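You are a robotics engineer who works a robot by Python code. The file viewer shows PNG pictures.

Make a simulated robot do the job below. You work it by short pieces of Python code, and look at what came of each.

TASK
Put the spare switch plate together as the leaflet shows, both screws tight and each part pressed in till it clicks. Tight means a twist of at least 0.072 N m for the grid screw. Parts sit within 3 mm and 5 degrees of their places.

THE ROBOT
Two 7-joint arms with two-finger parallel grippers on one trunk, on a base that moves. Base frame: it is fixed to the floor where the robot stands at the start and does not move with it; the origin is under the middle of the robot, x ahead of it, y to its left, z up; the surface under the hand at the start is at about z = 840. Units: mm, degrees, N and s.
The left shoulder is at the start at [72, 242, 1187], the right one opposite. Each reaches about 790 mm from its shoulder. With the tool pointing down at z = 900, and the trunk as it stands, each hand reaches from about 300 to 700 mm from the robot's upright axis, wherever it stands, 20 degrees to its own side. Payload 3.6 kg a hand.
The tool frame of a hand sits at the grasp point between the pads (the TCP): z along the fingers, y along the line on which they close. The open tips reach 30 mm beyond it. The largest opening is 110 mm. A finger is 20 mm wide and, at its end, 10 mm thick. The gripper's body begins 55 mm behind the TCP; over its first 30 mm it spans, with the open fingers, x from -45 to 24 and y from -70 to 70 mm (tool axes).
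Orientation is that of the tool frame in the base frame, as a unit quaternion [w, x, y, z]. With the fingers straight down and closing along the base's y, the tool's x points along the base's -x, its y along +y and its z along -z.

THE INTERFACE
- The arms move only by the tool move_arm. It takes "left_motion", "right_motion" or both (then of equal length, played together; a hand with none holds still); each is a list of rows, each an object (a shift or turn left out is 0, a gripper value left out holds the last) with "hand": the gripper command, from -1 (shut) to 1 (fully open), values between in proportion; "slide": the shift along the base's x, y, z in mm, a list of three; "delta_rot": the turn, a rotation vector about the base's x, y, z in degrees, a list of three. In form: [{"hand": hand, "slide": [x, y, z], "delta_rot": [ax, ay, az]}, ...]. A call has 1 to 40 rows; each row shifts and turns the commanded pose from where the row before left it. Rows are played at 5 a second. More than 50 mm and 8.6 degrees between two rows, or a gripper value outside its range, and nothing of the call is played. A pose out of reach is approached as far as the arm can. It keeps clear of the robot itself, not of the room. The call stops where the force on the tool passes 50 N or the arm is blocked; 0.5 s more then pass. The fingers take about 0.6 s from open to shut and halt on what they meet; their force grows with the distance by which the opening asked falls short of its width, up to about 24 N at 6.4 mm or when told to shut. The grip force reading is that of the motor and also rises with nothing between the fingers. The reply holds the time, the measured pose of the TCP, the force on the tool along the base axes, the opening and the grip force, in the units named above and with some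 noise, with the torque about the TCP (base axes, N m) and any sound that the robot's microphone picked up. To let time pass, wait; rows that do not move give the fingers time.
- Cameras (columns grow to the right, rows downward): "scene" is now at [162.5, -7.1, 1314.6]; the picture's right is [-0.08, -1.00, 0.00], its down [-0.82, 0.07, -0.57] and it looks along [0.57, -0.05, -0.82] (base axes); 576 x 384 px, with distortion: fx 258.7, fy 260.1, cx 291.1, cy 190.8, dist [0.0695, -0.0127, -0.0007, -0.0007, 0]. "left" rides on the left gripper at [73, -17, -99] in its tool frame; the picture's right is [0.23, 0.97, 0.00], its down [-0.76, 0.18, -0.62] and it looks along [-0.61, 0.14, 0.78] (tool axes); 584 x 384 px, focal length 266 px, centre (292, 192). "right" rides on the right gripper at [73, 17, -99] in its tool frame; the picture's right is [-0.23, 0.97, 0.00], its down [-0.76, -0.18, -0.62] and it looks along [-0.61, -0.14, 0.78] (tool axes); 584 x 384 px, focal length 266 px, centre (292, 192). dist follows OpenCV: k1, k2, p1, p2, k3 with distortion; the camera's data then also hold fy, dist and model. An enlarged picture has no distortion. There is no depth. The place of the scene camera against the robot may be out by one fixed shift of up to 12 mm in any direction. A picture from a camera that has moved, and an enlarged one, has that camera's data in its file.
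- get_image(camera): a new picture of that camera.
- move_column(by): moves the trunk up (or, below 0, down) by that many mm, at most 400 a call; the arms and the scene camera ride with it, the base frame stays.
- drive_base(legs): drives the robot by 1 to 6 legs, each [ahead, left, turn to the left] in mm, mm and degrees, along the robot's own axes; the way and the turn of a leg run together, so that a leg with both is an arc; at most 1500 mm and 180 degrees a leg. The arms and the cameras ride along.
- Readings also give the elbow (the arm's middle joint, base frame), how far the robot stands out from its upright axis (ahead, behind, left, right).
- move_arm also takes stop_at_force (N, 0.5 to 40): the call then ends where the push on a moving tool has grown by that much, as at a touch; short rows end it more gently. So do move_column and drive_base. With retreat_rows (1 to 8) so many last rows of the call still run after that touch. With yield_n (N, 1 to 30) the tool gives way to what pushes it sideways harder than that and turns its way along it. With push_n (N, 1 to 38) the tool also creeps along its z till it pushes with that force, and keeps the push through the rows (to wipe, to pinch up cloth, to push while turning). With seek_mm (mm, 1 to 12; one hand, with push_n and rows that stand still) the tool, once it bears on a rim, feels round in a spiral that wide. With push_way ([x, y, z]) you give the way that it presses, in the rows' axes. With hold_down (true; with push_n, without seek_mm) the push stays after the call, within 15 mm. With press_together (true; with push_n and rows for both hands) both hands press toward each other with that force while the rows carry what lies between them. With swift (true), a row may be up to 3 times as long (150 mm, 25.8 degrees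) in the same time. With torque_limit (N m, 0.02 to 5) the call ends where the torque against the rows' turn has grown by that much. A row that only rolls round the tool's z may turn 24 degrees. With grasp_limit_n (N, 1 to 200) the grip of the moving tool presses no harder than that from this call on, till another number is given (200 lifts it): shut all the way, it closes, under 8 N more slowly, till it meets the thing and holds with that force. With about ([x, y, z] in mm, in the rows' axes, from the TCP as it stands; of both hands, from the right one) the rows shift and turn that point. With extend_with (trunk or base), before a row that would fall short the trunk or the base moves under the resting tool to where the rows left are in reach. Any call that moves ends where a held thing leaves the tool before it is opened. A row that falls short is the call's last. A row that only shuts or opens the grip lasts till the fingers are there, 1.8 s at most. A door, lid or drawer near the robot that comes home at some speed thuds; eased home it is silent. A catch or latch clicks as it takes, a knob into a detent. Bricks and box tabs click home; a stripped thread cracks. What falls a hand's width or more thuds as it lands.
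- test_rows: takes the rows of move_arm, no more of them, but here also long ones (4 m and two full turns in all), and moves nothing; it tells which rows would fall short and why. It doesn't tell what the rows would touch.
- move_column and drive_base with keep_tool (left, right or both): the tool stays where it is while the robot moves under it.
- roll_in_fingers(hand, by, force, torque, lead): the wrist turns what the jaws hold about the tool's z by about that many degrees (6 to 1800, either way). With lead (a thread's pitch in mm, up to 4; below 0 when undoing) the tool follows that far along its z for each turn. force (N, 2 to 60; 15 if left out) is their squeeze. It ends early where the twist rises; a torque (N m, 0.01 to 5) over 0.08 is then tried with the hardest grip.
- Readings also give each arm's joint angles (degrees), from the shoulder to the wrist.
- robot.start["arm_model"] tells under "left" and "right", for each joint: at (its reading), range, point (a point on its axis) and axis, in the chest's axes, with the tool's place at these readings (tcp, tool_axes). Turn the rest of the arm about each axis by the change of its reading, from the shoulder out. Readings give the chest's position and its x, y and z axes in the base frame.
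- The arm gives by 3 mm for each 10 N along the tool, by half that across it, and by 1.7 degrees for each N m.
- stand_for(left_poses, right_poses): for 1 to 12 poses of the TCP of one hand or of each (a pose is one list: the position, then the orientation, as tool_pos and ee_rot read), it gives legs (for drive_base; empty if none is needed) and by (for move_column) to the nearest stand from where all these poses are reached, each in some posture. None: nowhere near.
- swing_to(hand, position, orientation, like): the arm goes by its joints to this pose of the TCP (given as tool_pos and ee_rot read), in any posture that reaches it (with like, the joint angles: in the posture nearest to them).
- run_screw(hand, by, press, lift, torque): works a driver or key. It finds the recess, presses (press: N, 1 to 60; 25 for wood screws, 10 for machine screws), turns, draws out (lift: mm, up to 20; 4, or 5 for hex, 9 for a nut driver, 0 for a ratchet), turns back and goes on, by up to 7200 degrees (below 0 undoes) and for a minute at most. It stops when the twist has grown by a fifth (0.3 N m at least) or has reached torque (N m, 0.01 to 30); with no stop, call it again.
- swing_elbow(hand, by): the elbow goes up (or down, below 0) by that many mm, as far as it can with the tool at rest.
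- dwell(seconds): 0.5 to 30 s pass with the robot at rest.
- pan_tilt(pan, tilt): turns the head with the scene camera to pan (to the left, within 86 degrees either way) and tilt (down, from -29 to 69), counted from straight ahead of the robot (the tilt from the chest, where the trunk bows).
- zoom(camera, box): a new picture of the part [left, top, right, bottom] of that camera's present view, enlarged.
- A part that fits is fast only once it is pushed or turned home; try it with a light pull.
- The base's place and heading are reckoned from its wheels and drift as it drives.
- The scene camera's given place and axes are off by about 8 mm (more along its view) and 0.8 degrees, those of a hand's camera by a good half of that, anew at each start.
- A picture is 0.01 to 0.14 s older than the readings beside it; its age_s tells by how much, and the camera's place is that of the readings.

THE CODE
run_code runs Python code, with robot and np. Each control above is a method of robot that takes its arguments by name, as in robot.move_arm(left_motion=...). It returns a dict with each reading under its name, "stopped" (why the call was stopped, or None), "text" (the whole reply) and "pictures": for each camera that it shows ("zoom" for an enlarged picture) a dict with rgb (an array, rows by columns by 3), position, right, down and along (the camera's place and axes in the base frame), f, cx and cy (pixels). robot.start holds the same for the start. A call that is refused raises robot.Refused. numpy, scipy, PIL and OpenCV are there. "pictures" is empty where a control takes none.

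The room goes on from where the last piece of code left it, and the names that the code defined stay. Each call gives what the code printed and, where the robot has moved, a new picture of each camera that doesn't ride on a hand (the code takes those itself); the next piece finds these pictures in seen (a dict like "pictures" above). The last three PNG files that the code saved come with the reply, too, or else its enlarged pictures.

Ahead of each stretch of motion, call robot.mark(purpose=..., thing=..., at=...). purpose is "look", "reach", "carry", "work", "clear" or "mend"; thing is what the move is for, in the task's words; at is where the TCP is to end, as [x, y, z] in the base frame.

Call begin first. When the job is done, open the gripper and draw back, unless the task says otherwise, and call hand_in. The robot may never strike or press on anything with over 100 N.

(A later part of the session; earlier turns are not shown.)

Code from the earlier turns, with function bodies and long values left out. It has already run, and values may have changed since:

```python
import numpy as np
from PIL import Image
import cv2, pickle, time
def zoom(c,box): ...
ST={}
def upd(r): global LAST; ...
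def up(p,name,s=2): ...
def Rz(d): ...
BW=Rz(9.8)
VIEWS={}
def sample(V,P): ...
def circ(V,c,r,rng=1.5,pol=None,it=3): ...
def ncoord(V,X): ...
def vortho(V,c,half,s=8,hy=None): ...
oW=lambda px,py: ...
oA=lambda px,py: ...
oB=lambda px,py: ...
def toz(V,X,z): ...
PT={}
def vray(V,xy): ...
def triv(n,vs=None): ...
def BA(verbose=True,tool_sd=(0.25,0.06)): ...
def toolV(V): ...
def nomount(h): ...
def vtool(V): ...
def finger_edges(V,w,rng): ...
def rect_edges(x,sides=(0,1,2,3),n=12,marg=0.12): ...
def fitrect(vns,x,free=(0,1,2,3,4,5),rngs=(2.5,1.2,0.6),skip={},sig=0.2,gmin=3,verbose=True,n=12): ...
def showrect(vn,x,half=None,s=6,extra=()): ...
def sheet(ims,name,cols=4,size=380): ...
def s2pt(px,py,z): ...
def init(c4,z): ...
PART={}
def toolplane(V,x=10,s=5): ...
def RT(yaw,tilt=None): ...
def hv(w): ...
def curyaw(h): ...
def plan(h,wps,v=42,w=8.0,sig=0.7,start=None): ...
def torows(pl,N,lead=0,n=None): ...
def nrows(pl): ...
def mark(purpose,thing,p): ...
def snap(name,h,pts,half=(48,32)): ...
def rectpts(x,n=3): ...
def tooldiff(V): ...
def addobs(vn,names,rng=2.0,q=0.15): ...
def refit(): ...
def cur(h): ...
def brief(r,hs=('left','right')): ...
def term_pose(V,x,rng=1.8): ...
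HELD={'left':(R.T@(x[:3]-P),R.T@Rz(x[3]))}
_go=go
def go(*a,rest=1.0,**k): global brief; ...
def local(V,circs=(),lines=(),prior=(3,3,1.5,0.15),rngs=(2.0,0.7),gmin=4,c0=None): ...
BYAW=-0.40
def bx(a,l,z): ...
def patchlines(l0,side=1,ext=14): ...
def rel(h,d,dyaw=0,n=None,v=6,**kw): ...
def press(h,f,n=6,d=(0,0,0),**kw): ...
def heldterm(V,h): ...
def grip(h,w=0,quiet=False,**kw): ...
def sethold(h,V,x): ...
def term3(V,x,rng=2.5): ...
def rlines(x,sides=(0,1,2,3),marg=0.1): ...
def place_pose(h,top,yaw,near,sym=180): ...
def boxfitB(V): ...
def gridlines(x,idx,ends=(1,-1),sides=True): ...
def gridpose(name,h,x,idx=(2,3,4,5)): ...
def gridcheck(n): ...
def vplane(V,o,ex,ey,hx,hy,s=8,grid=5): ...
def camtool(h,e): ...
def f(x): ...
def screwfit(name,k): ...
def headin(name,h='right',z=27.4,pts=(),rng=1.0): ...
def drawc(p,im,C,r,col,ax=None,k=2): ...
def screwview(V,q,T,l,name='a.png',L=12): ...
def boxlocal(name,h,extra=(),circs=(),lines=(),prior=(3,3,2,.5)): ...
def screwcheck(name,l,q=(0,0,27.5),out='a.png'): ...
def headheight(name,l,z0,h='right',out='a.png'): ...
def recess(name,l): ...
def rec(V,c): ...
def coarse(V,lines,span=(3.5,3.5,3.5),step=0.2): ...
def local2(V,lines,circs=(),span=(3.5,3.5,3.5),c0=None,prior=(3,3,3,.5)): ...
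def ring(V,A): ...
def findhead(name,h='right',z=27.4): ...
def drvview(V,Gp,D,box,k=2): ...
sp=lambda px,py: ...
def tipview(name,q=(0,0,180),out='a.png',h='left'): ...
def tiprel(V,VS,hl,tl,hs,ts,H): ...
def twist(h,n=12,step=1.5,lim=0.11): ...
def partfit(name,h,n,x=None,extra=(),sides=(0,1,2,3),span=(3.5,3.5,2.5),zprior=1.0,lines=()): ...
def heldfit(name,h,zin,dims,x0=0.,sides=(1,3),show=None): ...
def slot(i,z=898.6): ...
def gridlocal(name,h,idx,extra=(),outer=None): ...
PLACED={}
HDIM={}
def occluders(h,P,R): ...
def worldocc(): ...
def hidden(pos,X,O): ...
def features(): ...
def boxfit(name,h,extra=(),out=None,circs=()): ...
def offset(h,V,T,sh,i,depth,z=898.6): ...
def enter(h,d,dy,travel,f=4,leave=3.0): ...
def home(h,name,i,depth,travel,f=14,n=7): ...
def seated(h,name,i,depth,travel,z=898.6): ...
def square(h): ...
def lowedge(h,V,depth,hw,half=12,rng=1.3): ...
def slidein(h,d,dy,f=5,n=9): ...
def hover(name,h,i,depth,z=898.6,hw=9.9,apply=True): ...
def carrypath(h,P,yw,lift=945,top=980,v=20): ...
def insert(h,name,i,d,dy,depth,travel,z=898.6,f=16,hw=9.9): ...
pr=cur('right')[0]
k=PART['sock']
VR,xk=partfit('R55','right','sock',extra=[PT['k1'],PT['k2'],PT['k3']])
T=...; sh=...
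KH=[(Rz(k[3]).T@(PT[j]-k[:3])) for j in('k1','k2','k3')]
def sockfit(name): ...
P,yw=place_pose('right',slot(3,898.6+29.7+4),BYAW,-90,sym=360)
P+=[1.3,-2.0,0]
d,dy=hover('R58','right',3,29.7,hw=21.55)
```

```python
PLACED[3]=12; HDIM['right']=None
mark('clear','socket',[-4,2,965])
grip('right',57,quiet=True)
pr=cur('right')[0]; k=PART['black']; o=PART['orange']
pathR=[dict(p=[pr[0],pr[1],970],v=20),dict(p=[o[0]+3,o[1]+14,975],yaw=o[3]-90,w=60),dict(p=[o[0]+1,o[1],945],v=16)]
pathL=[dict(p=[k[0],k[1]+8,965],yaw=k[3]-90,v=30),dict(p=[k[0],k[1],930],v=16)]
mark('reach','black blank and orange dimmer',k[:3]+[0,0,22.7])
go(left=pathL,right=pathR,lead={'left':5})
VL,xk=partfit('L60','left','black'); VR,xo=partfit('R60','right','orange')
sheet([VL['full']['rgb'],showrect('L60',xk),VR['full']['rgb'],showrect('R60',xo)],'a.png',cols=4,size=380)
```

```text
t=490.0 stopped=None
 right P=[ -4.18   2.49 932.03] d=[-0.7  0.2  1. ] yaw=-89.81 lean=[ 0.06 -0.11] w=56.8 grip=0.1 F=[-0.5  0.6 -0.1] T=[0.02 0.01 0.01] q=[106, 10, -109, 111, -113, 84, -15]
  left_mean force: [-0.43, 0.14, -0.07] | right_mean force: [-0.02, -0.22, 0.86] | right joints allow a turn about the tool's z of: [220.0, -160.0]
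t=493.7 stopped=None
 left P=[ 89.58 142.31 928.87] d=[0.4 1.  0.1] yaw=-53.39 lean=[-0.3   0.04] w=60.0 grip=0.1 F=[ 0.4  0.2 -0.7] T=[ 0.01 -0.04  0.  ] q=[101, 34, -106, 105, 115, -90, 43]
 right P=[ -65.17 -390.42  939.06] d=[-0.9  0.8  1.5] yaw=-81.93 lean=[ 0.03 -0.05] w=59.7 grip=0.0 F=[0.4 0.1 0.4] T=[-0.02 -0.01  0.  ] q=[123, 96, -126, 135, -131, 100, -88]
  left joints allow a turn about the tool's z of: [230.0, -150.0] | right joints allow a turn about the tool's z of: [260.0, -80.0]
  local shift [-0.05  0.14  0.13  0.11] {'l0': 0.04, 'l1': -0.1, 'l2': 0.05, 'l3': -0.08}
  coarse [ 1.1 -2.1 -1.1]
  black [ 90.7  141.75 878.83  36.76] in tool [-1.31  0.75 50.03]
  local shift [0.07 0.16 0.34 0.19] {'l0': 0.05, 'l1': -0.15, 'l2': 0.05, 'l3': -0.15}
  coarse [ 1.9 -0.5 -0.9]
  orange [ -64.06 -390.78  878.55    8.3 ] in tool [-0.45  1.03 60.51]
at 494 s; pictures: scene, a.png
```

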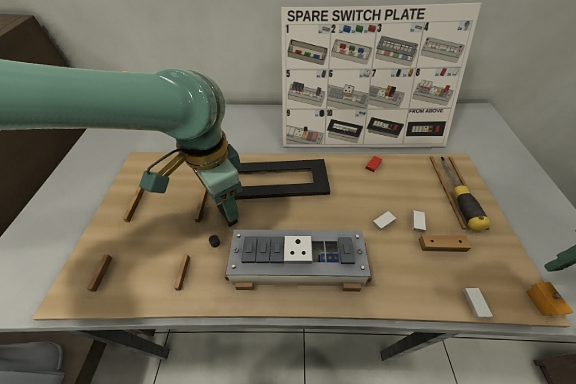

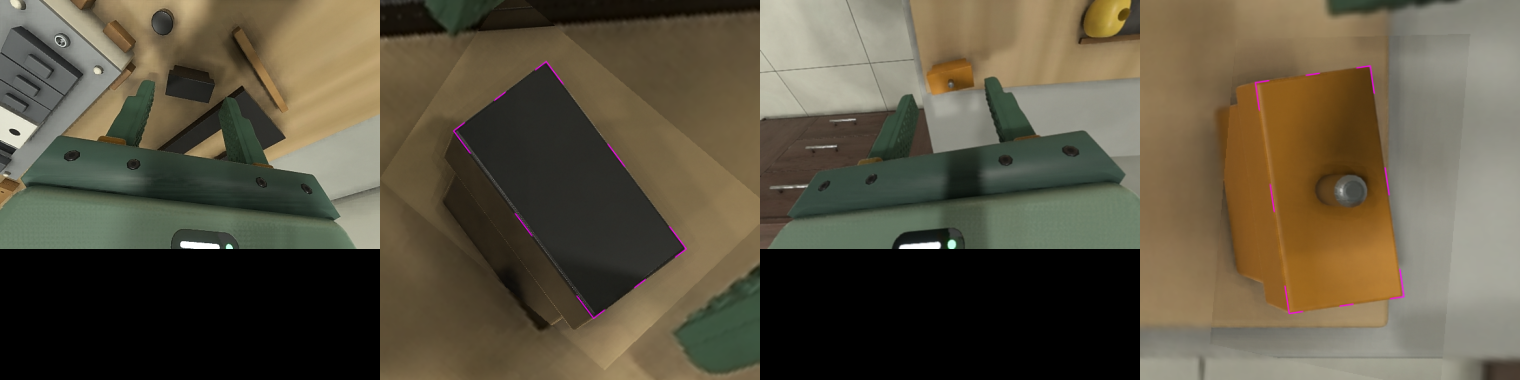

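```python
go(left=[dict(p=xk[:3]+[0,0,22.7],yaw=xk[3]-90,v=12,w=57)],right=[dict(p=xo[:3]+[0,0,22.7],yaw=xo[3]-90,v=13,w=57)])
VL,xk=partfit('L61','left','black',xk); VR,xo=partfit('R61','right','orange',xo)
qk=vtool(VL)[1].T@(xk[:3]-vtool(VL)[0]); qo=vtool(VR)[1].T@(xo[:3]-vtool(VR)[0])
assert np.abs(qk[:2]).max()<2.5 and np.abs(qo[:2]).max()<2.5
grip(['left','right'],0)
MOD=[(22.1,44.7,0,12),(20.5,37.6,12,30)]
V,y=heldfit('L62','left',qk[2],[44.8,22.2],qk[0]); HDIM['left']=MOD
V2,y2=heldfit('R62','right',qo[2],[44.7,22.2],qo[0]); HDIM['right']=MOD+[]
sheet([showrect('L62',y),showrect('R62',y2)],'b.png',cols=2,size=400)
P,yw=place_pose('left',slot(5,898.6+30+4),BYAW,-90); P+=[0.5,1.5,0]; print(P,yw)
path=carrypath('left',P,yw,lift=962,top=985)
mark('carry','black blank',P-[0,0,22])
go(left=path)
d,dy=hover('L63','left',5,30,hw=10.25)
```

```text
t=495.2 stopped=None
 left P=[ 89.85 143.   901.51] d=[ 0.3 -0.8  0.5] yaw=-53.51 lean=[0.12 0.02] w=57.8 grip=0.1 F=[-0.3 -1.   0.2] T=[ 0.02 -0.03 -0.02] q=[97, 34, -107, 104, 110, -88, 42]
 right P=[ -65.04 -389.83  901.47] d=[-0.5 -1.1  1.7] yaw=-82.00 lean=[-0.04  0.02] w=57.8 grip=0.0 F=[-0.4 -0.8  0.7] T=[-0.02 -0.02 -0.01] q=[118, 94, -131, 133, -132, 90, -83]
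  left joints allow a turn about the tool's z of: [220.0, -150.0] | right joints allow a turn about the tool's z of: [250.0, -90.0]
  local shift [-0.19  0.06  0.19  0.09] {'l0': 0.05, 'l1': -0.1, 'l2': 0.05, 'l3': -0.1}
  coarse [-0.9  0.7  0.1]
  black [ 89.61 142.51 879.12  36.85] in tool [-0.23 -0.53 22.39]
  local shift [ 0.05  0.24  0.34 -0.26] {'l0': 0.06, 'l1': -0.25, 'l2': 0.05, 'l3': -0.19}
  coarse [-0.1  0.5 -0.7]
  orange [ -64.1  -390.04  878.18    8.04] in tool [-0.35  0.91 23.29]
t=496.2 stopped=None
 left P=[ 90.41 143.54 901.87] d=[-0.4 -1.5  0.4] yaw=-52.97 lean=[0.07 0.  ] w=44.0 grip=23.7 F=[-0.6 -0.4  1.2] T=[0.07 0.02 0.03] q=[97, 34, -107, 103, 111, -88, 43]
 right P=[ -65.41 -390.06  901.17] d=[-0.4 -1.   1.6] yaw=-81.99 lean=[-0.1   0.04] w=43.9 grip=23.9 F=[-0.3  0.7  0.1] T=[ 0.01 -0.02  0.  ] q=[118, 94, -131, 133, -132, 90, -83]
  left_mean force: [-0.08, 0.12, 0.53] | right_mean force: [0.16, -0.01, 0.34] | left joints allow a turn about the tool's z of: [220.0, -150.0] | right joints allow a turn about the tool's z of: [250.0, -90.0]
  local shift [-0.02  0.02 -0.    0.02] {'l0': -0.14, 'l1': -0.15}
left in tool [-0.26  0.   22.39] turn 89.98
  local shift [ 0.   -0.02 -0.   -0.06] {'l0': -0.29, 'l1': -0.14}
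right in tool [-0.53 -0.   23.29] turn 90.06
[ -5.84506466 -54.59406804 954.98867491] -90.42082607383512
t=499.3 stopped=None
 left P=[ -5.41 -54.42 955.57] d=[-0.6 -0.7  0.8] yaw=-90.77 lean=[0.27 0.09] w=44.0 grip=23.9 F=[ 0.2 -0.4 -0.1] T=[-0.01  0.02  0.01] q=[102, 2, -101, 102, 119, -94, 36]
  left joints allow a turn about the tool's z of: [240.0, -180.0]
  box fit [ 1.12 -0.35 -0.13  0.21] lines a/l 7/7 res med 0.05 80% 0.13
  low edge [-0.2  0.4 -0.2 -0.2 -0.3 -0.2 -0.2 -0.2 -0.3 -0.3 -0.2 -0.3 -0.3] [249. 456. 376. 290. 295. 329. 337. 321. 228. 307. 195. 148. 141.]
  to go [-0.05 -1.95 -4.71] turn 0.55
at 499 s; pictures: scene, b.png, a.png
```

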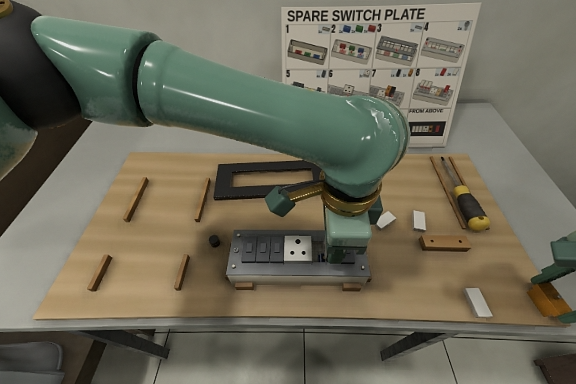

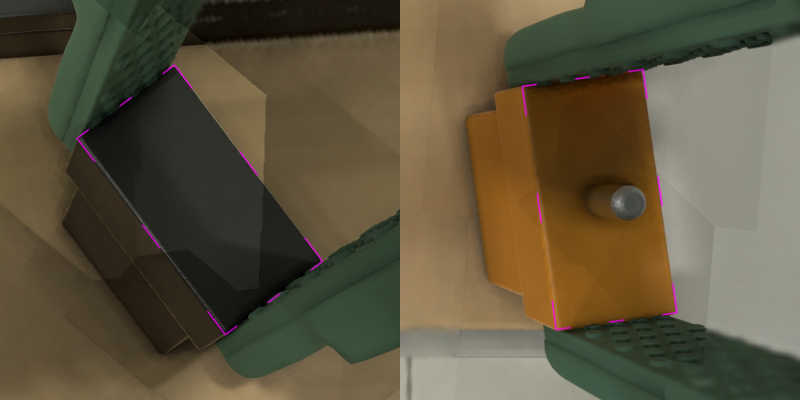

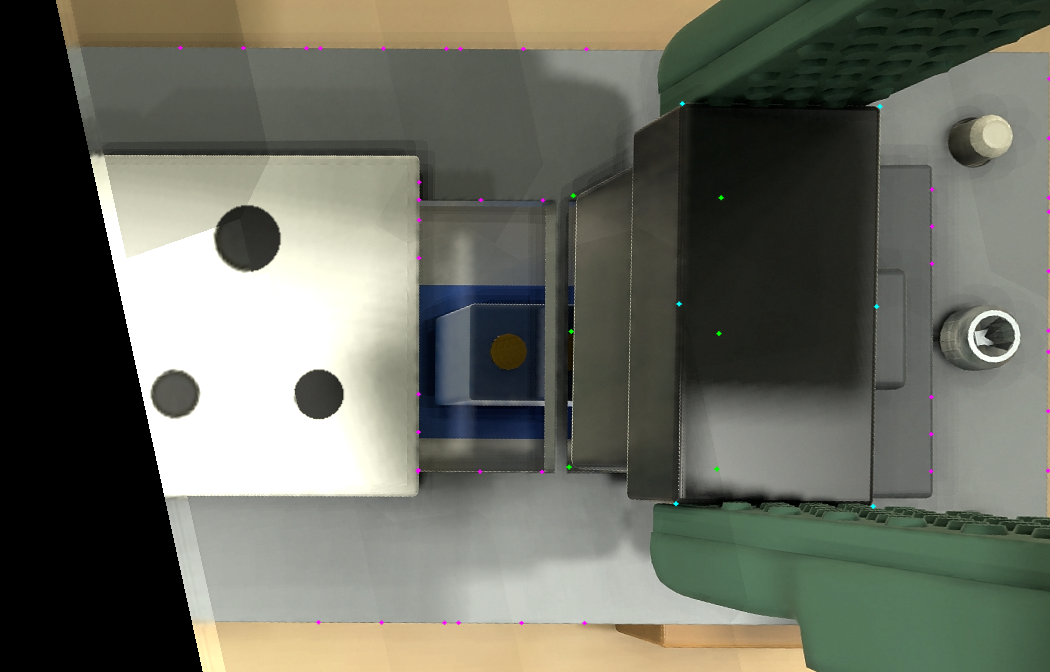

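```python
mark('work','black blank',cur('left')[0]+d-[0,0,18])
res=insert('left','L64',5,d,dy,30,18,hw=10.25)
```

```text
t=502.3 stopped=None
 left P=[ -6.03 -56.66 933.1 ] d=[ 1.  -0.3  2.6] yaw=-90.21 lean=[0.27 0.06] w=44.0 grip=24.0 F=[-0.2 -0.   5.1] T=[0.04 0.03 0.03] q=[99, 2, -103, 101, 116, -93, 36]
  left_mean force: [0.2, -0.07, 0.4] | right_mean force: [0.08, 0.0, 0.75] | left joints allow a turn about the tool's z of: [240.0, -180.0]
  past the mouth 17.8
t=503.9 stopped=None
 left P=[ -5.97 -55.8  934.16] d=[ 0.8 -1.3 -1.4] yaw=-90.25 lean=[0.18 0.07] w=44.0 grip=24.0 F=[-0.4  2.9 13.8] T=[0.03 0.06 0.  ] q=[99, 2, -103, 101, 116, -92, 36]
  left_mean force: [0.15, 2.3, 13.66] | right_mean force: [0.07, -0.13, 0.39] | left joints allow a turn about the tool's z of: [240.0, -180.0] | heard: snap
  box fit [0.55 0.31 1.13 0.24] lines a/l 5/4 res med 0.02 80% 0.08
  left to seat [-0.01 -0.1   0.04]
at 504 s; pictures: scene, a.png
```

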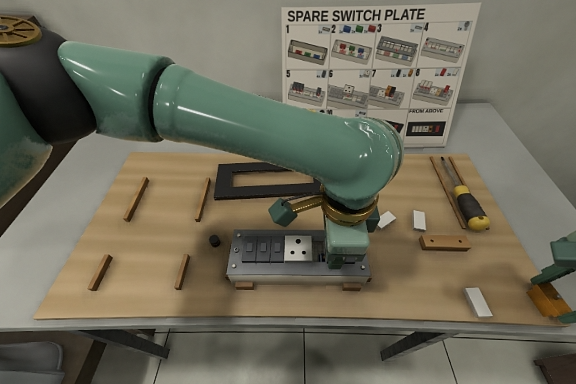

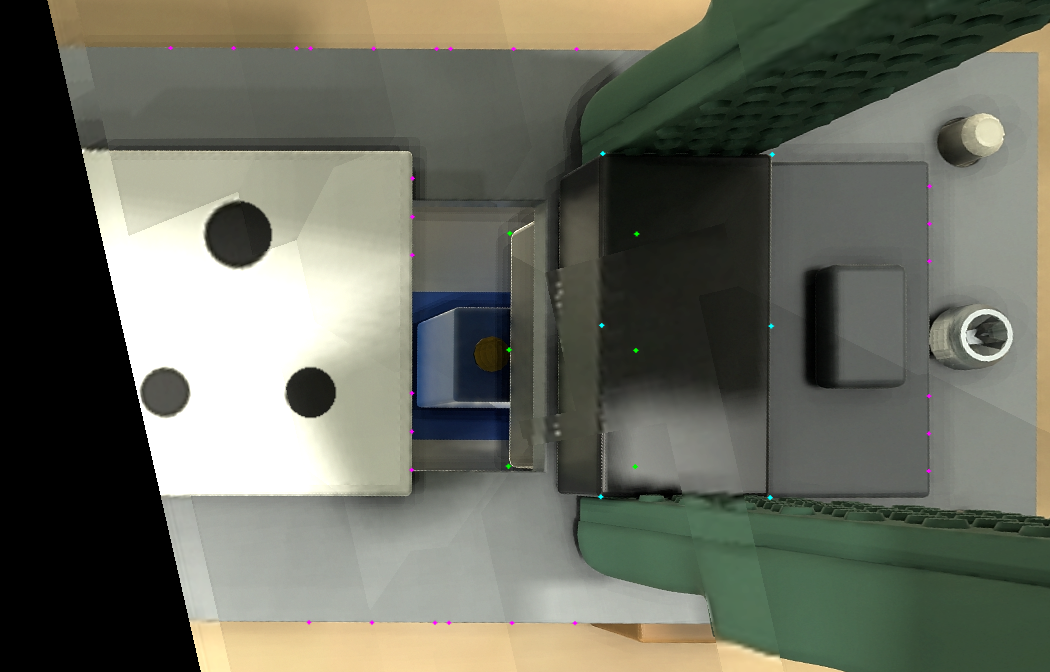

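```python
PLACED[5]=12; HDIM['left']=None
mark('clear','black blank',[-6,-56,975])
grip('left',57,quiet=True)
pl=cur('left')[0]
P,yw=place_pose('right',slot(4,898.6+30+16),BYAW,-90); P+=[1.3,-1.0,0]; print(P,yw)
mark('carry','orange dimmer',P-[0,0,34])
go(left=[dict(p=[pl[0],pl[1],975],v=20),dict(p=[40,320,978],yaw=-90.4,w=34)],right=carrypath('right',P,yw,lift=950,top=990),lead={'right':1})
d,dy=hover('R63','right',4,30,hw=10.25)
```

```text
t=505.4 stopped=None
 left P=[ -3.86 -55.45 933.15] d=[-0.9 -1.9 -0.6] yaw=-90.23 lean=[ 0.15 -0.  ] w=56.8 grip=0.0 F=[ 0.2  0.6 -0.3] T=[-0.    0.01 -0.01] q=[99, 2, -103, 101, 116, -92, 36]
  left_mean force: [-0.56, 0.25, 0.72] | right_mean force: [-0.05, -0.05, 0.65] | left joints allow a turn about the tool's z of: [240.0, -180.0]
[ -4.88125421 -33.53161318 967.88601085] -90.33559211537242
t=509.1 stopped=None
 left P=[ 36.6  319.17 971.27] d=[1.3 1.  1.8] yaw=-90.48 lean=[-0.02 -0.22] w=34.1 grip=0.0 F=[-0.6 -0.5  0.6] T=[ 0.02  0.   -0.02] q=[103, 69, -101, 120, 120, -101, -9]
 right P=[ -2.38 -33.03 968.28] d=[-2.4 -1.2  1.3] yaw=-89.91 lean=[0.17 0.05] w=43.9 grip=23.7 F=[-0.2 -0.  -0.7] T=[ 0.04 -0.    0.01] q=[105, 20, -102, 117, -117, 94, -21]
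  left joints allow a turn about the tool's z of: [170.0, -190.0] | right joints allow a turn about the tool's z of: [220.0, -150.0]
  box fit [ 2.56  0.95 -0.95  0.49] lines a/l 7/10 res med 0.13 80% 0.22
  low edge [-0.1 -0.1 -0.3 -0.1 -0.1 -0.1 -0.1 -0.1 -0.1 -0.1 -0.1 -0.1 -0.1] [274. 270. 111. 297. 359. 398. 374. 346. 363. 372. 328. 352. 339.]
  to go [ -1.41   1.47 -17.35] turn 0.07
at 509 s; pictures: scene, a.png
```

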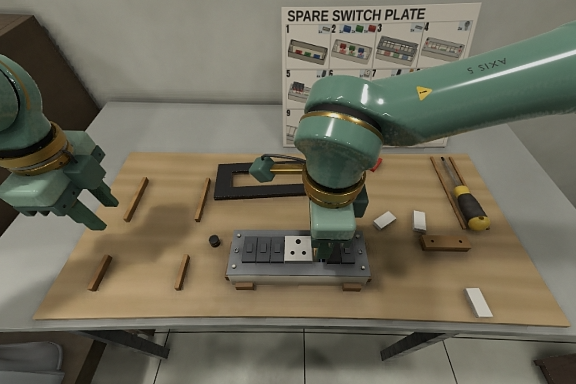

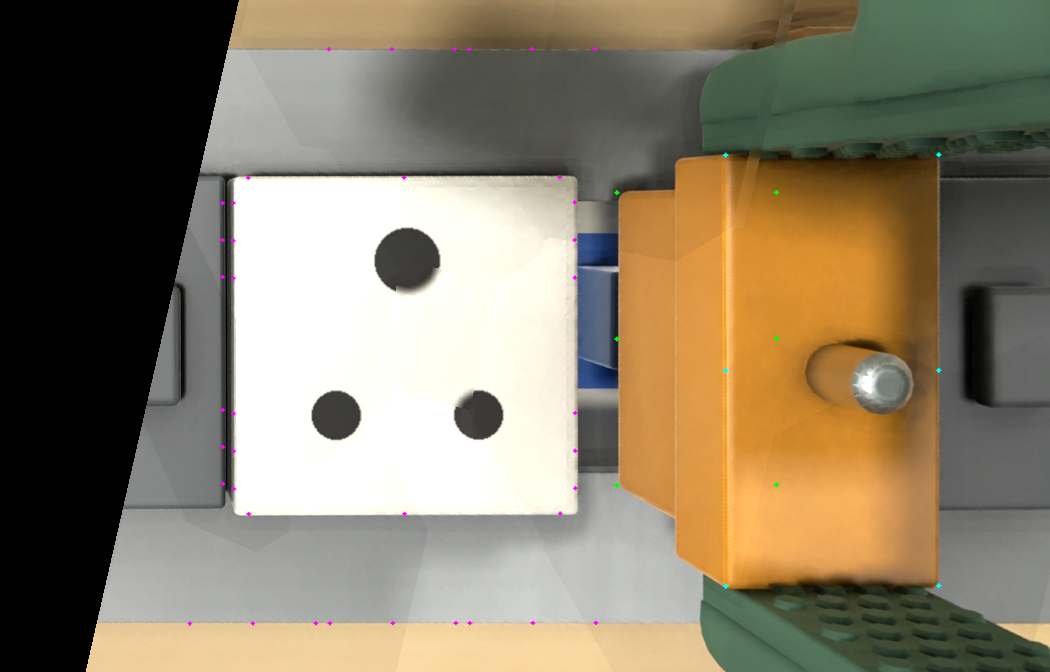

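```python
import inspect
print(cur('right')[0], d, dy, HDIM, HELD if 'HELD' in globals() else None)
```

```text
[ -2.38336422 -33.02506933 968.28231548] [ -1.41148669   1.46903747 -17.35077712] 0.06584933890734845 {'left': None, 'right': [(22.1, 44.7, 0, 12), (20.5, 37.6, 12, 30)]} {'left': (array([-4.14518369e-01,  8.12274318e-15,  2.23886749e+01]), array([[ 3.64206102e-04,  9.99999663e-01, -7.35278906e-04],
       [ 9.99999451e-01, -3.63483375e-04,  9.82822796e-04],
       [ 9.82555204e-04, -7.35636452e-04, -9.99999247e-01]])), 'right': (array([-6.17542940e-01, -8.56798677e-15,  2.32860109e+01]), array([[-1.12276404e-03,  9.99999013e-01,  8.44511234e-04],
       [ 9.99998062e-01,  1.12412795e-03, -1.61628308e-03],
       [-1.61723083e-03,  8.42694893e-04, -9.99998337e-01]]))}
at 509 s; pictures: none, as the robot has not moved
```

```python
P=cur('right')[0]
mark('work','orange dimmer',P+[d[0],d[1],d[2]-18])
k=BW.T
rows=[{'slide':(k@np.array([d[0],d[1],-2.])).round(3).tolist()},{'slide':[0,0,-4]},{'slide':[0,0,-4]},{'slide':[0,0,-4]}]
r=upd(robot.move_arm(right_motion=rows,stop_at_force=4)); time.sleep(1.0); brief(r,['right'])
d,dy=hover('R64','right',4,30,hw=10.25)
```

```text
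t=510.4 stopped=None
 right P=[ -5.99 -33.46 954.57] d=[0.4 0.7 1.2] yaw=-89.97 lean=[ 0.21 -0.03] w=43.9 grip=24.1 F=[0.1 0.3 0.8] T=[0. 0. 0.] q=[103, 19, -103, 117, -119, 93, -20]
  right joints allow a turn about the tool's z of: [220.0, -160.0]
  box fit [ 0.5  -0.67 -0.64  0.23] lines a/l 8/8 res med 0.10 80% 0.11
  low edge [-1.3 -1.3 -1.3 -1.3 -1.3 -1.3 -1.3 -1.3 -1.3 -1.3 -1.3 -1.3 -1.3] [261. 236. 241. 249. 260. 249. 239. 242. 246. 250. 239. 247. 272.]
  to go [ 0.12  0.37 -3.33] turn -0.13
at 510 s; pictures: scene, a.png
```

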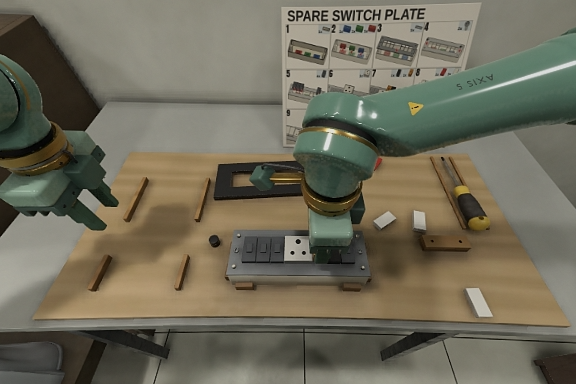

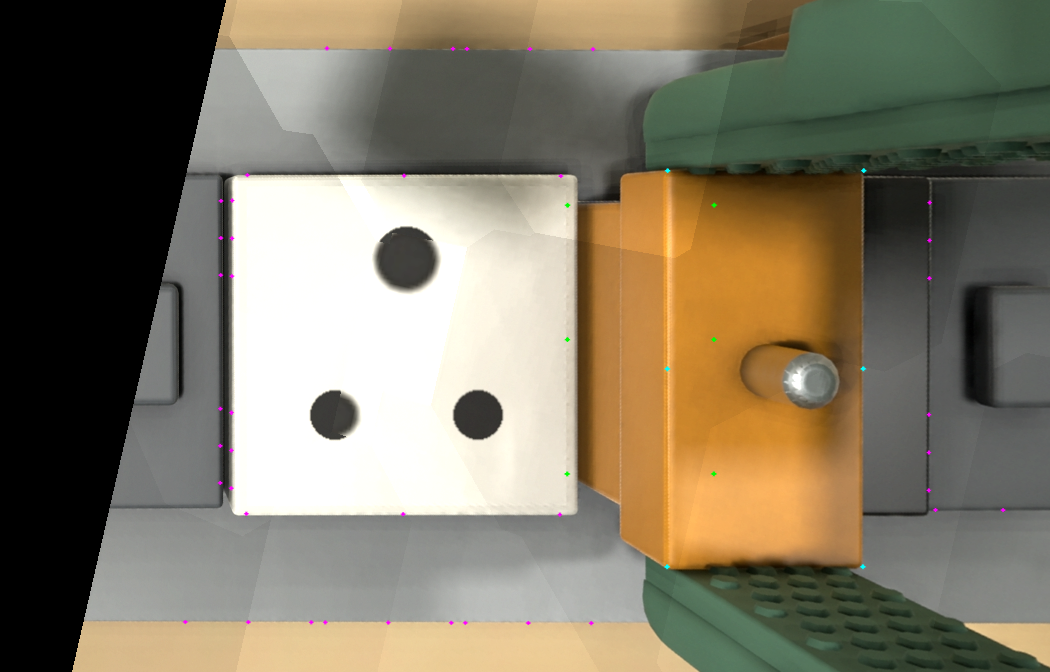

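```python
r=insert('right','R65',4,d,dy,30,18,hw=10.25)
```

```text
t=513.5 stopped=None
 right P=[ -5.24 -33.26 942.14] d=[-0.1  0.3  1.1] yaw=-90.43 lean=[ 0.18 -0.07] w=43.9 grip=23.5 F=[ 0.  -0.6 -0.1] T=[-0.05  0.   -0.01] q=[102, 19, -104, 117, -120, 92, -19]
  left_mean force: [0.04, -0.02, -0.2] | right_mean force: [0.18, -1.27, 1.0] | right joints allow a turn about the tool's z of: [220.0, -160.0]
  past the mouth 9.1
t=515.1 stopped=None
 right P=[ -5.39 -34.22 933.35] d=[-0.7  0.5  0.8] yaw=-90.44 lean=[ 0.18 -0.08] w=43.9 grip=24.1 F=[ 1.8 -5.8 15. ] T=[-0.05  0.04  0.03] q=[101, 19, -105, 116, -121, 91, -18]
  left_mean force: [0.06, -0.07, 0.08] | right_mean force: [0.16, -2.99, 10.44] | right joints allow a turn about the tool's z of: [220.0, -160.0] | heard: snap
  box fit [ 0.95 -1.36 -0.01  0.31] lines a/l 7/10 res med 0.10 80% 0.19
  left to seat [ 0.01 -0.49 -0.52]
at 515 s; pictures: scene, a.png
```

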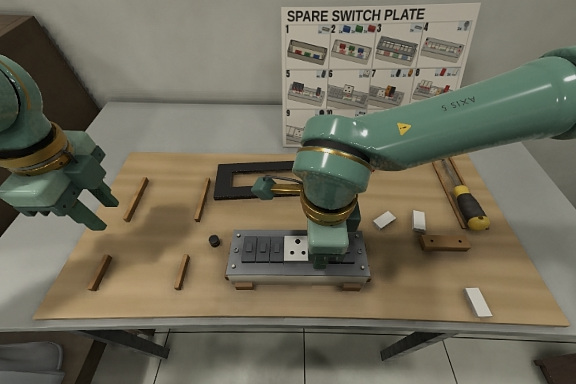

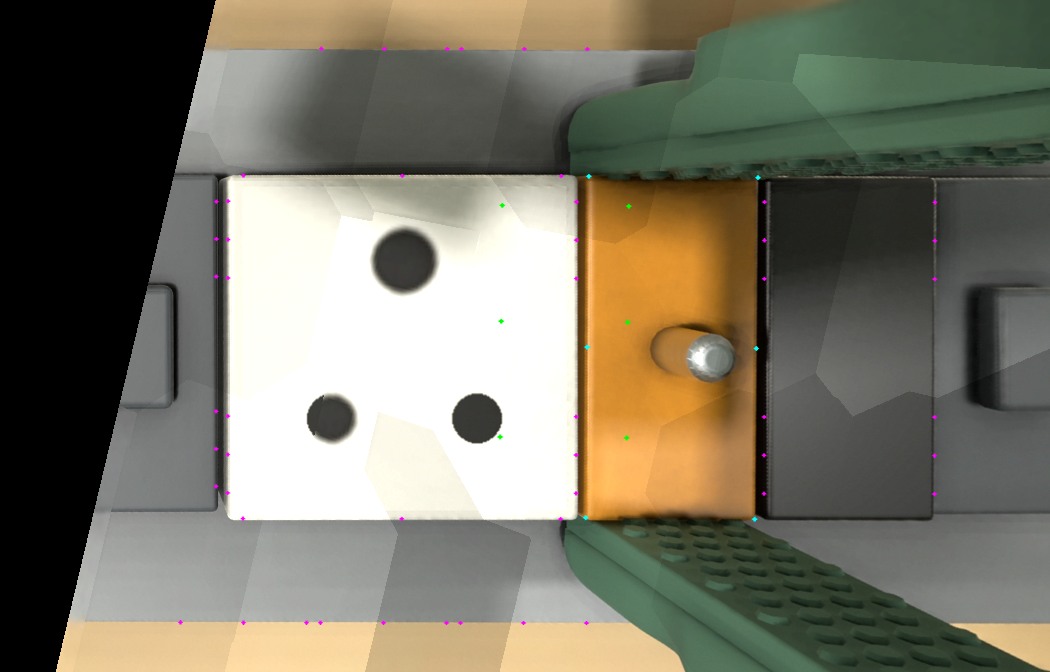

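```python
PLACED[4]=12
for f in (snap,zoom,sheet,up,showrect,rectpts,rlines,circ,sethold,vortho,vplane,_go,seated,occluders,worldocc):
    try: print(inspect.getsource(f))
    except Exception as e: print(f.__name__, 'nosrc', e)
print({k:np.round(v,1) for k,v in PART.items()})
print(list(VIEWS))
```

```text
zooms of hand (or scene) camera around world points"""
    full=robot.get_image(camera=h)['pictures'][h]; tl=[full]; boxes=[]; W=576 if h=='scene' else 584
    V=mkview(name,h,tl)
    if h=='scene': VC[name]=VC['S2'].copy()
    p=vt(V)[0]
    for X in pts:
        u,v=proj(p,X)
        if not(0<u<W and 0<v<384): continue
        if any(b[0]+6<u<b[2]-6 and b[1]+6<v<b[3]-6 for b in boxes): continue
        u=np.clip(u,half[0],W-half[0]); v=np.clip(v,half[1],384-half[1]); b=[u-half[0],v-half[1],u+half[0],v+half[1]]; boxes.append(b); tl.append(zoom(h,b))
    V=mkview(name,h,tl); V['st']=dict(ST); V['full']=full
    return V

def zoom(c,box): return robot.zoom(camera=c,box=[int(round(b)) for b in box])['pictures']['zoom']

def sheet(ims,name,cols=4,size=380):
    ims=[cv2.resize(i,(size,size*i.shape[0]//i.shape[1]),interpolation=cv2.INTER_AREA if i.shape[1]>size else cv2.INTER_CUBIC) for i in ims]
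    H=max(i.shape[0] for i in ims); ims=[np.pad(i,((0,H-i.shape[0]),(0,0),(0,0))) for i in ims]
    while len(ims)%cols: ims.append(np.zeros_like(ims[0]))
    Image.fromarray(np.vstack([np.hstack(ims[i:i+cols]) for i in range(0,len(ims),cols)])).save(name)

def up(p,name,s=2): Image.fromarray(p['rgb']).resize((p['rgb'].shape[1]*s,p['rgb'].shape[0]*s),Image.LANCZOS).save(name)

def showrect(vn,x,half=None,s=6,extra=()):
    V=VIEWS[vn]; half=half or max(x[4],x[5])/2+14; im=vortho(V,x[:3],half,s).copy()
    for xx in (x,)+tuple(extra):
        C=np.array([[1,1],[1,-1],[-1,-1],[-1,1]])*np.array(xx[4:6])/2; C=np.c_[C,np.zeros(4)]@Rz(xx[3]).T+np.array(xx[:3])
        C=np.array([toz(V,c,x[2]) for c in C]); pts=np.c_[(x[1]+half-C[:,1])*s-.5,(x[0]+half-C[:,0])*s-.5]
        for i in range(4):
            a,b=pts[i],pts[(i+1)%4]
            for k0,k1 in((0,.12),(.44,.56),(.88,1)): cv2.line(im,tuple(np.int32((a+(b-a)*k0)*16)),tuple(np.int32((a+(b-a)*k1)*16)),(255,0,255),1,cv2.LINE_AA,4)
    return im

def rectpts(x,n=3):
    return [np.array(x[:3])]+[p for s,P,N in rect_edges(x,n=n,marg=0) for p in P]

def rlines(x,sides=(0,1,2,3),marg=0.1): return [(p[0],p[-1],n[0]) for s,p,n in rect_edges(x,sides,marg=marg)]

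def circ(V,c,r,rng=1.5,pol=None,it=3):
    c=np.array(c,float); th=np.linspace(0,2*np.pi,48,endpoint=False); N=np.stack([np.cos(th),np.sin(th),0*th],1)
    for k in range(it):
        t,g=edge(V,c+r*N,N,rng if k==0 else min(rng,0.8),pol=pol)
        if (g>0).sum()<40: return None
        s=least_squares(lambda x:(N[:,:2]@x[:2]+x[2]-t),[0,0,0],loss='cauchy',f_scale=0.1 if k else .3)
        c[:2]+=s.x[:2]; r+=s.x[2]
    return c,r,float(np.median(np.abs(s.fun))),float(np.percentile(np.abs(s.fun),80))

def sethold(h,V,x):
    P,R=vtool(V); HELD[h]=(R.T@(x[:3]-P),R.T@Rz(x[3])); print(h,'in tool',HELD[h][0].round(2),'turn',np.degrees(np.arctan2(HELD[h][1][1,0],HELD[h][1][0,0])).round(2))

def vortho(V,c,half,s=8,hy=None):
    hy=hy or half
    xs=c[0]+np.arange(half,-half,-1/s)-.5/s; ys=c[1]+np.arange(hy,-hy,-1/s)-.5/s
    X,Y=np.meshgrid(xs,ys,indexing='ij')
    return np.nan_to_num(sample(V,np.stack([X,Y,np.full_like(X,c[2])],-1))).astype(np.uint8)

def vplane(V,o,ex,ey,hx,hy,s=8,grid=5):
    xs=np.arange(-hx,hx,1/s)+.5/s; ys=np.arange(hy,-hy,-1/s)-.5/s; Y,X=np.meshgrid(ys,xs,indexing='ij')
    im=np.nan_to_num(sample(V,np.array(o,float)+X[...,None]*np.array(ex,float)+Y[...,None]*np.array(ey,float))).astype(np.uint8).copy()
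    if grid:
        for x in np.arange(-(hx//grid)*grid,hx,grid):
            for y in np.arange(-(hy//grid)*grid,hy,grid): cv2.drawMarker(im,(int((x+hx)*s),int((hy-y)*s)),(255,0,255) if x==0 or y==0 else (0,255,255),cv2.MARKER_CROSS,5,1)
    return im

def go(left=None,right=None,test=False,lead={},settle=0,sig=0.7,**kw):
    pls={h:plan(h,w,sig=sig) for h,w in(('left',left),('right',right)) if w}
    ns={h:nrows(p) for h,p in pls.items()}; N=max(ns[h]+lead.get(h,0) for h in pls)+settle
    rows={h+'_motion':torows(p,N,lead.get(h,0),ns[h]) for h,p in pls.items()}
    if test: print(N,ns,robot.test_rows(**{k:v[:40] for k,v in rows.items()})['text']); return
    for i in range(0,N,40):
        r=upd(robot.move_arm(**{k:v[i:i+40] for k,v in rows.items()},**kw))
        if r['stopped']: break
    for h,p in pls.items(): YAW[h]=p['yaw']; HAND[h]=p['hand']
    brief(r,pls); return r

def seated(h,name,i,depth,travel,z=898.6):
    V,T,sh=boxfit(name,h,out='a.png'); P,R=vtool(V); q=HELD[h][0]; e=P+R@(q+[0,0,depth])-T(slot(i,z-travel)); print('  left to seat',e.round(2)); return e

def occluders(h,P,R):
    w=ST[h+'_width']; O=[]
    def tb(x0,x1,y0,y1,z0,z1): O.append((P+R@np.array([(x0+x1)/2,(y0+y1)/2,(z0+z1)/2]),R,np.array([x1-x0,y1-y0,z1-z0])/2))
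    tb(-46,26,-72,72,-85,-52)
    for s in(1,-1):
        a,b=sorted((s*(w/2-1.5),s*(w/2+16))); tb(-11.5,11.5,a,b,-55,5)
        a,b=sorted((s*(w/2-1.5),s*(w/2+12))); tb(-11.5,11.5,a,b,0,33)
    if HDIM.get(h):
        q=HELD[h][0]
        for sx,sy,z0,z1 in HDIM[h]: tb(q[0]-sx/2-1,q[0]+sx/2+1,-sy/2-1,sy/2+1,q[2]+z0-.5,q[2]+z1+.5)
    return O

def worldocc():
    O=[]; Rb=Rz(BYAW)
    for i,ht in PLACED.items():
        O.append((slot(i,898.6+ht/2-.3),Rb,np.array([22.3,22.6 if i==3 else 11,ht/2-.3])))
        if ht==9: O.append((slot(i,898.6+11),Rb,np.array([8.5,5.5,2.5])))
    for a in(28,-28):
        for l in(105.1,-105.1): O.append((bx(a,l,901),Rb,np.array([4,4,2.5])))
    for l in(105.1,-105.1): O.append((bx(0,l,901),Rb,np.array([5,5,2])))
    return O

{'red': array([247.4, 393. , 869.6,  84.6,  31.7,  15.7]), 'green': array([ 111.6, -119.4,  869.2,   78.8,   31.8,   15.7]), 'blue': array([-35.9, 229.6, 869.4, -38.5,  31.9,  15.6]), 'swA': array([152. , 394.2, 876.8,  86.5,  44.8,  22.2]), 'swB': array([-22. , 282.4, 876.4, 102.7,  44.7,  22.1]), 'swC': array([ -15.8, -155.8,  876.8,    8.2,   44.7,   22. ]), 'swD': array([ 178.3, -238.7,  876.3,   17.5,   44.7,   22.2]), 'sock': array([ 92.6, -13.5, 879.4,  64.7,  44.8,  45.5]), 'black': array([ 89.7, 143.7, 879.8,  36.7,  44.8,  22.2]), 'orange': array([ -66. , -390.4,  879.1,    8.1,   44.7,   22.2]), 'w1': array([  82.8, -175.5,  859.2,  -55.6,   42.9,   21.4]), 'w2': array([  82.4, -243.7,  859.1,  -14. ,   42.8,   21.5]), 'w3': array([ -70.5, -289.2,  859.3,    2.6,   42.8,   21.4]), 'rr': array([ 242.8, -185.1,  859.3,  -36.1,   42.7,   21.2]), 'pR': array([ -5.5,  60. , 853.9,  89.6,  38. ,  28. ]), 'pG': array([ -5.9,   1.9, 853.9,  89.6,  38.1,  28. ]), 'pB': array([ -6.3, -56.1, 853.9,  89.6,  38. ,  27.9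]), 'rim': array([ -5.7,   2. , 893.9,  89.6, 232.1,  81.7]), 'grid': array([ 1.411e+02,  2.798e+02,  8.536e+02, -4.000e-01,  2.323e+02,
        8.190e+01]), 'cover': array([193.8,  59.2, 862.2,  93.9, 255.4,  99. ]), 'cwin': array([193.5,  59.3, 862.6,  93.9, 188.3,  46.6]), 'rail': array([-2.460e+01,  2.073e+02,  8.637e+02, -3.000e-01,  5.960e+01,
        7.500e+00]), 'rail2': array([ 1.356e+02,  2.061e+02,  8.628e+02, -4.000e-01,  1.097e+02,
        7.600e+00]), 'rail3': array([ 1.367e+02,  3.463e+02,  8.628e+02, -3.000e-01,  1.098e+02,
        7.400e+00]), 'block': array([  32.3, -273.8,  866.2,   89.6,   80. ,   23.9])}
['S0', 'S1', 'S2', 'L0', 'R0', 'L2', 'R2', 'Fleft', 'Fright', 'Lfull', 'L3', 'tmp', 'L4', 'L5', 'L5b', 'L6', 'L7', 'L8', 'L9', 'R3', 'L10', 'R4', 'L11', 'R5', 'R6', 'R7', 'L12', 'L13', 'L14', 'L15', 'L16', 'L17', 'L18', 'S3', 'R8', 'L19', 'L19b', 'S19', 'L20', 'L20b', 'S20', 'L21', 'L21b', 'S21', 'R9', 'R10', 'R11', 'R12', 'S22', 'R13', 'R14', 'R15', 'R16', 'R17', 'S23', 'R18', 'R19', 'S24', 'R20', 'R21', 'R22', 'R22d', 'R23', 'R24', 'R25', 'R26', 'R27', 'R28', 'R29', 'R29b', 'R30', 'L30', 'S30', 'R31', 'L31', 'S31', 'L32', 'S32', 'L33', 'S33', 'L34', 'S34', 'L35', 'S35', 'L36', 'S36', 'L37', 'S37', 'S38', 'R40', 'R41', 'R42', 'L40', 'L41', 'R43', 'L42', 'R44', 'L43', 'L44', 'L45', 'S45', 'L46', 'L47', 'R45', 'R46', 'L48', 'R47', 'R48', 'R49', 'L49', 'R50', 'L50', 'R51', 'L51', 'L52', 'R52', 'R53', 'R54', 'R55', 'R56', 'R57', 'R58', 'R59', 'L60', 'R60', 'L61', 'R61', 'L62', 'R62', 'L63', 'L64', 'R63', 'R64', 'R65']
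at 515 s; pictures: none, as the robot has not moved
```

```python
z1=zoom('scene',[415,50,485,100]); z2=zoom('scene',[365,195,455,255]); z3=zoom('scene',[190,220,250,260])
sheet([z1['rgb'],z2['rgb'],z3['rgb']],'a.png',cols=2,size=576)
ims=[]
for n in('w1','w2','w3','rr'):
    for vn in ('R2','R0'):
        try: ims.append(showrect(vn,np.array(PART[n]),half=34,s=5))
        except Exception as e: print(e)
sheet(ims,'b.png',cols=4,size=300)
import os; print([f for f in os.listdir('.') if f.endswith('png')])
```

```text
['r.png', 'a.png', 'c.png', 'l.png', 'b.png']
at 515 s; pictures: a.png, b.png
```

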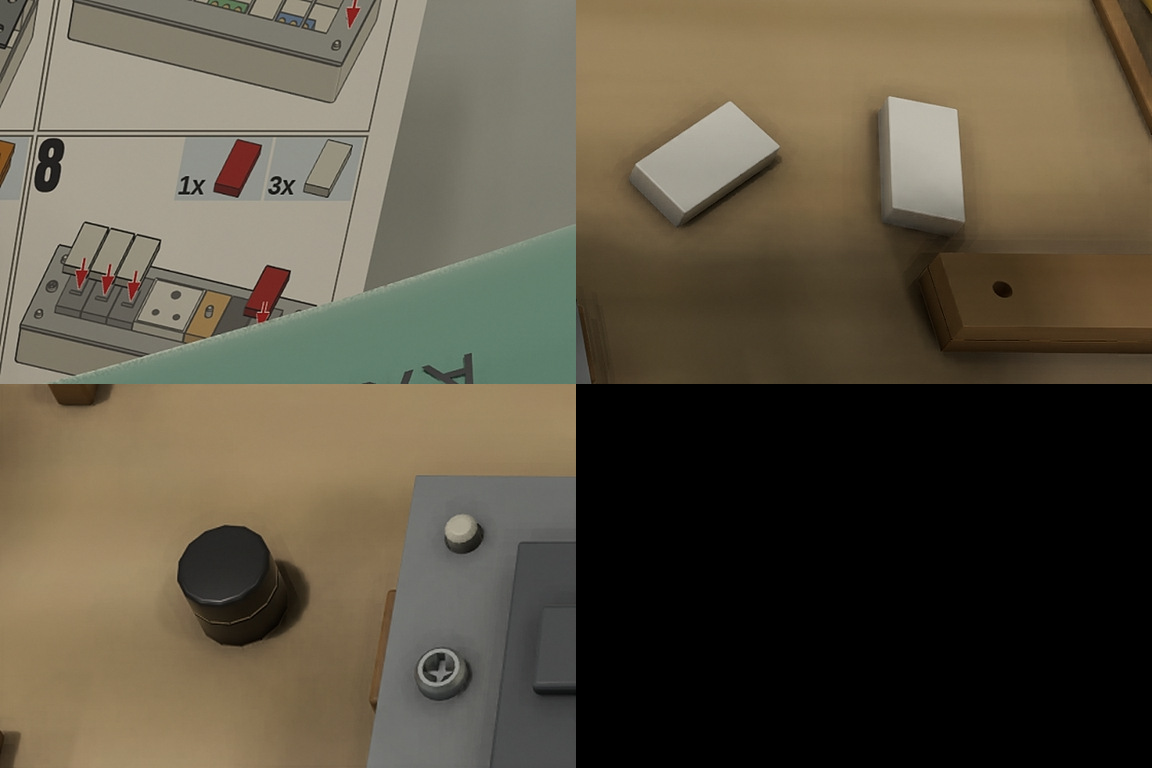

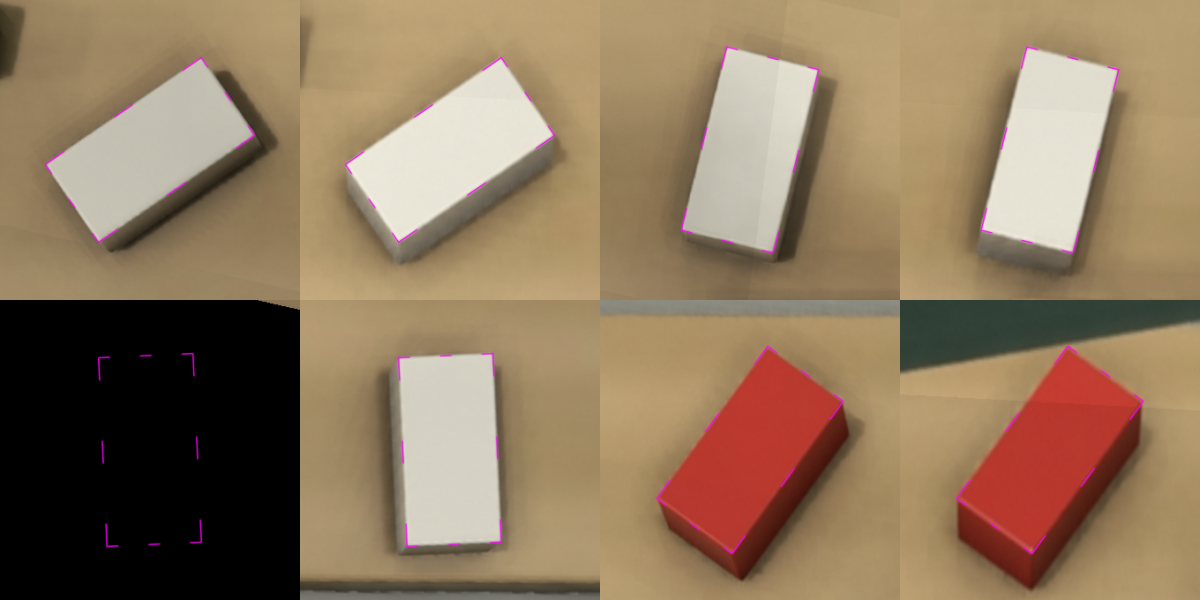

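```python
P,R=cur('left')
V=snap('L70','left',[P+R@np.array([8,y,z]) for y in(-30,-20,20,30) for z in(0,15,30)])
P,R=vtool(V)
im=vplane(V,P+R@np.array([8,0,15.]),R[:,1],-R[:,2],40,25,s=12,grid=5); Image.fromarray(np.clip(im*1.3,0,255).astype(np.uint8)).save('a.png'); print(ST['left_width'])
ims=[showrect(vn,np.array(PART['block']),half=70,s=5,extra=(np.array(PART['w2']),)) for vn in('R0','R2')]
sheet(ims,'b.png',cols=2,size=600)
```

```text
34.1
at 515 s; pictures: a.png, b.png
```

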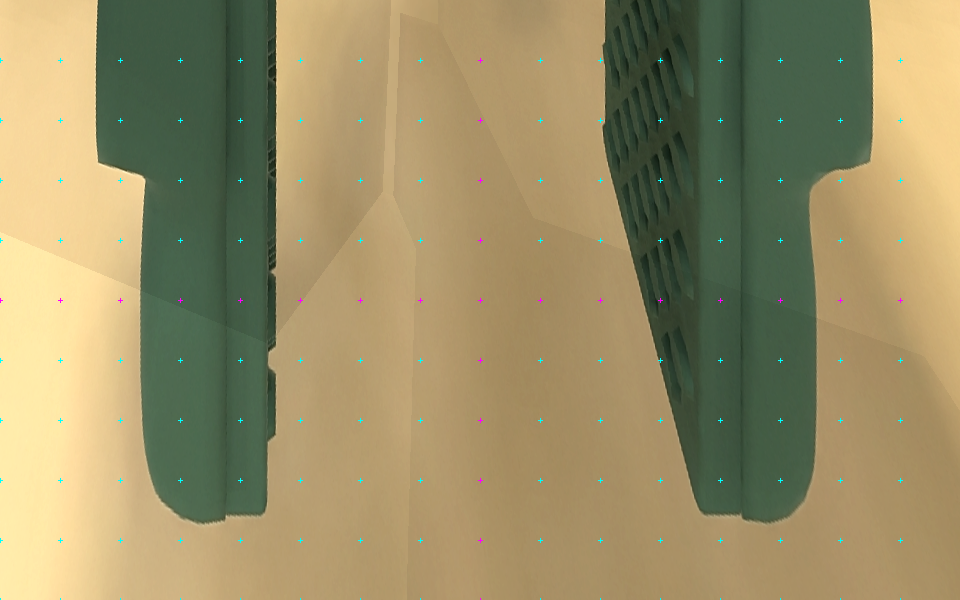

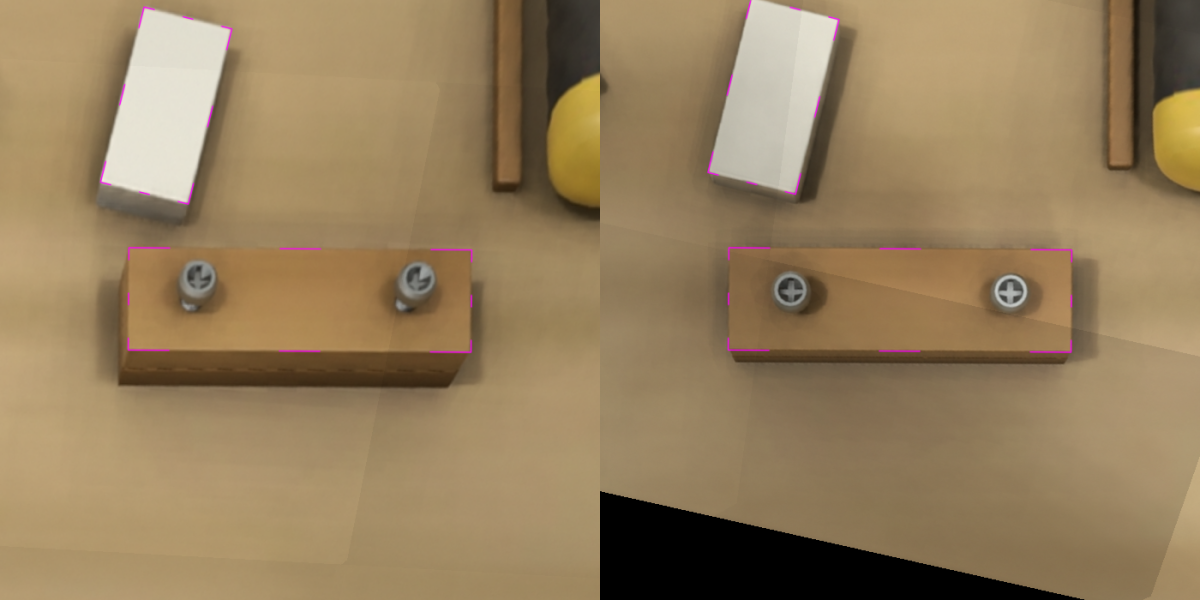

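```python
P=cur('right')[0]
mark('clear','orange dimmer',P+[0,0,28])
HDIM['right']=None
grip('right',56,quiet=True)
RD=7.0
def rock_hover(n,bias=0):
    x=np.array(PART[n]); u=Rz(x[3])[:,0]
    return x[:3]+u*bias+[0,0,31.7-RD], x[3]-90
G,yw=rock_hover('w1')
mark('reach','white rocker',G)
go(right=[dict(p=P+[0,0,30],v=16),dict(p=[G[0]-12,G[1]+18,955],yaw=yw),dict(p=G+[0,0,32],v=18),dict(p=G+[0,0,15],v=10)])
V,y=partfit('R70','right','w1')
Image.fromarray(showrect('R70',y,half=40,s=7)).save('a.png')
```

```text
t=516.5 stopped=None
 right P=[ -4.3  -33.58 932.89] d=[-0.4  1.3  1.9] yaw=-90.43 lean=[ 0.1  -0.01] w=56.1 grip=0.0 F=[ 0.2  0.3 -0.2] T=[-0.01  0.02  0.03] q=[101, 19, -105, 116, -121, 91, -18]
  left_mean force: [-0.06, 0.05, 0.05] | right_mean force: [-0.8, -1.52, 0.81] | right joints allow a turn about the tool's z of: [220.0, -160.0]
Traceback (most recent call last):
  File "code122", line 11, in <module>
    go(right=[dict(p=P+[0,0,30],v=16),dict(p=[G[0]-12,G[1]+18,955],yaw=yw),dict(p=G+[0,0,32],v=18),dict(p=G+[0,0,15],v=10)])
    ~~^^^^^^^^^^^^^^^^^^^^^^^^^^^^^^^^^^^^^^^^^^^^^^^^^^^^^^^^^^^^^^^^^^^^^^^^^^^^^^^^^^^^^^^^^^^^^^^^^^^^^^^^^^^^^^^^^^^^^^
  File "code27", line 7, in go
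    try: r=_go(*a,**k)
           ~~~^^^^^^^^
  File "code19", line 55, in go
    pls={h:plan(h,w,sig=sig) for h,w in(('left',left),('right',right)) if w}
           ~~~~^^^^^^^^^^^^^
  File "code19", line 27, in plan
    y1=wp.get('yaw',yaw); T0=Rz(-yaw)@R@RD.T; T1=wp.get('tilt',np.eye(3)) if 'yaw' in wp else T0; rv=Rot.from_matrix(T1@T0.T).as_rotvec()
                                        ^^^^
AttributeError: 'float' object has no attribute 'T'
at 517 s; pictures: scene
```

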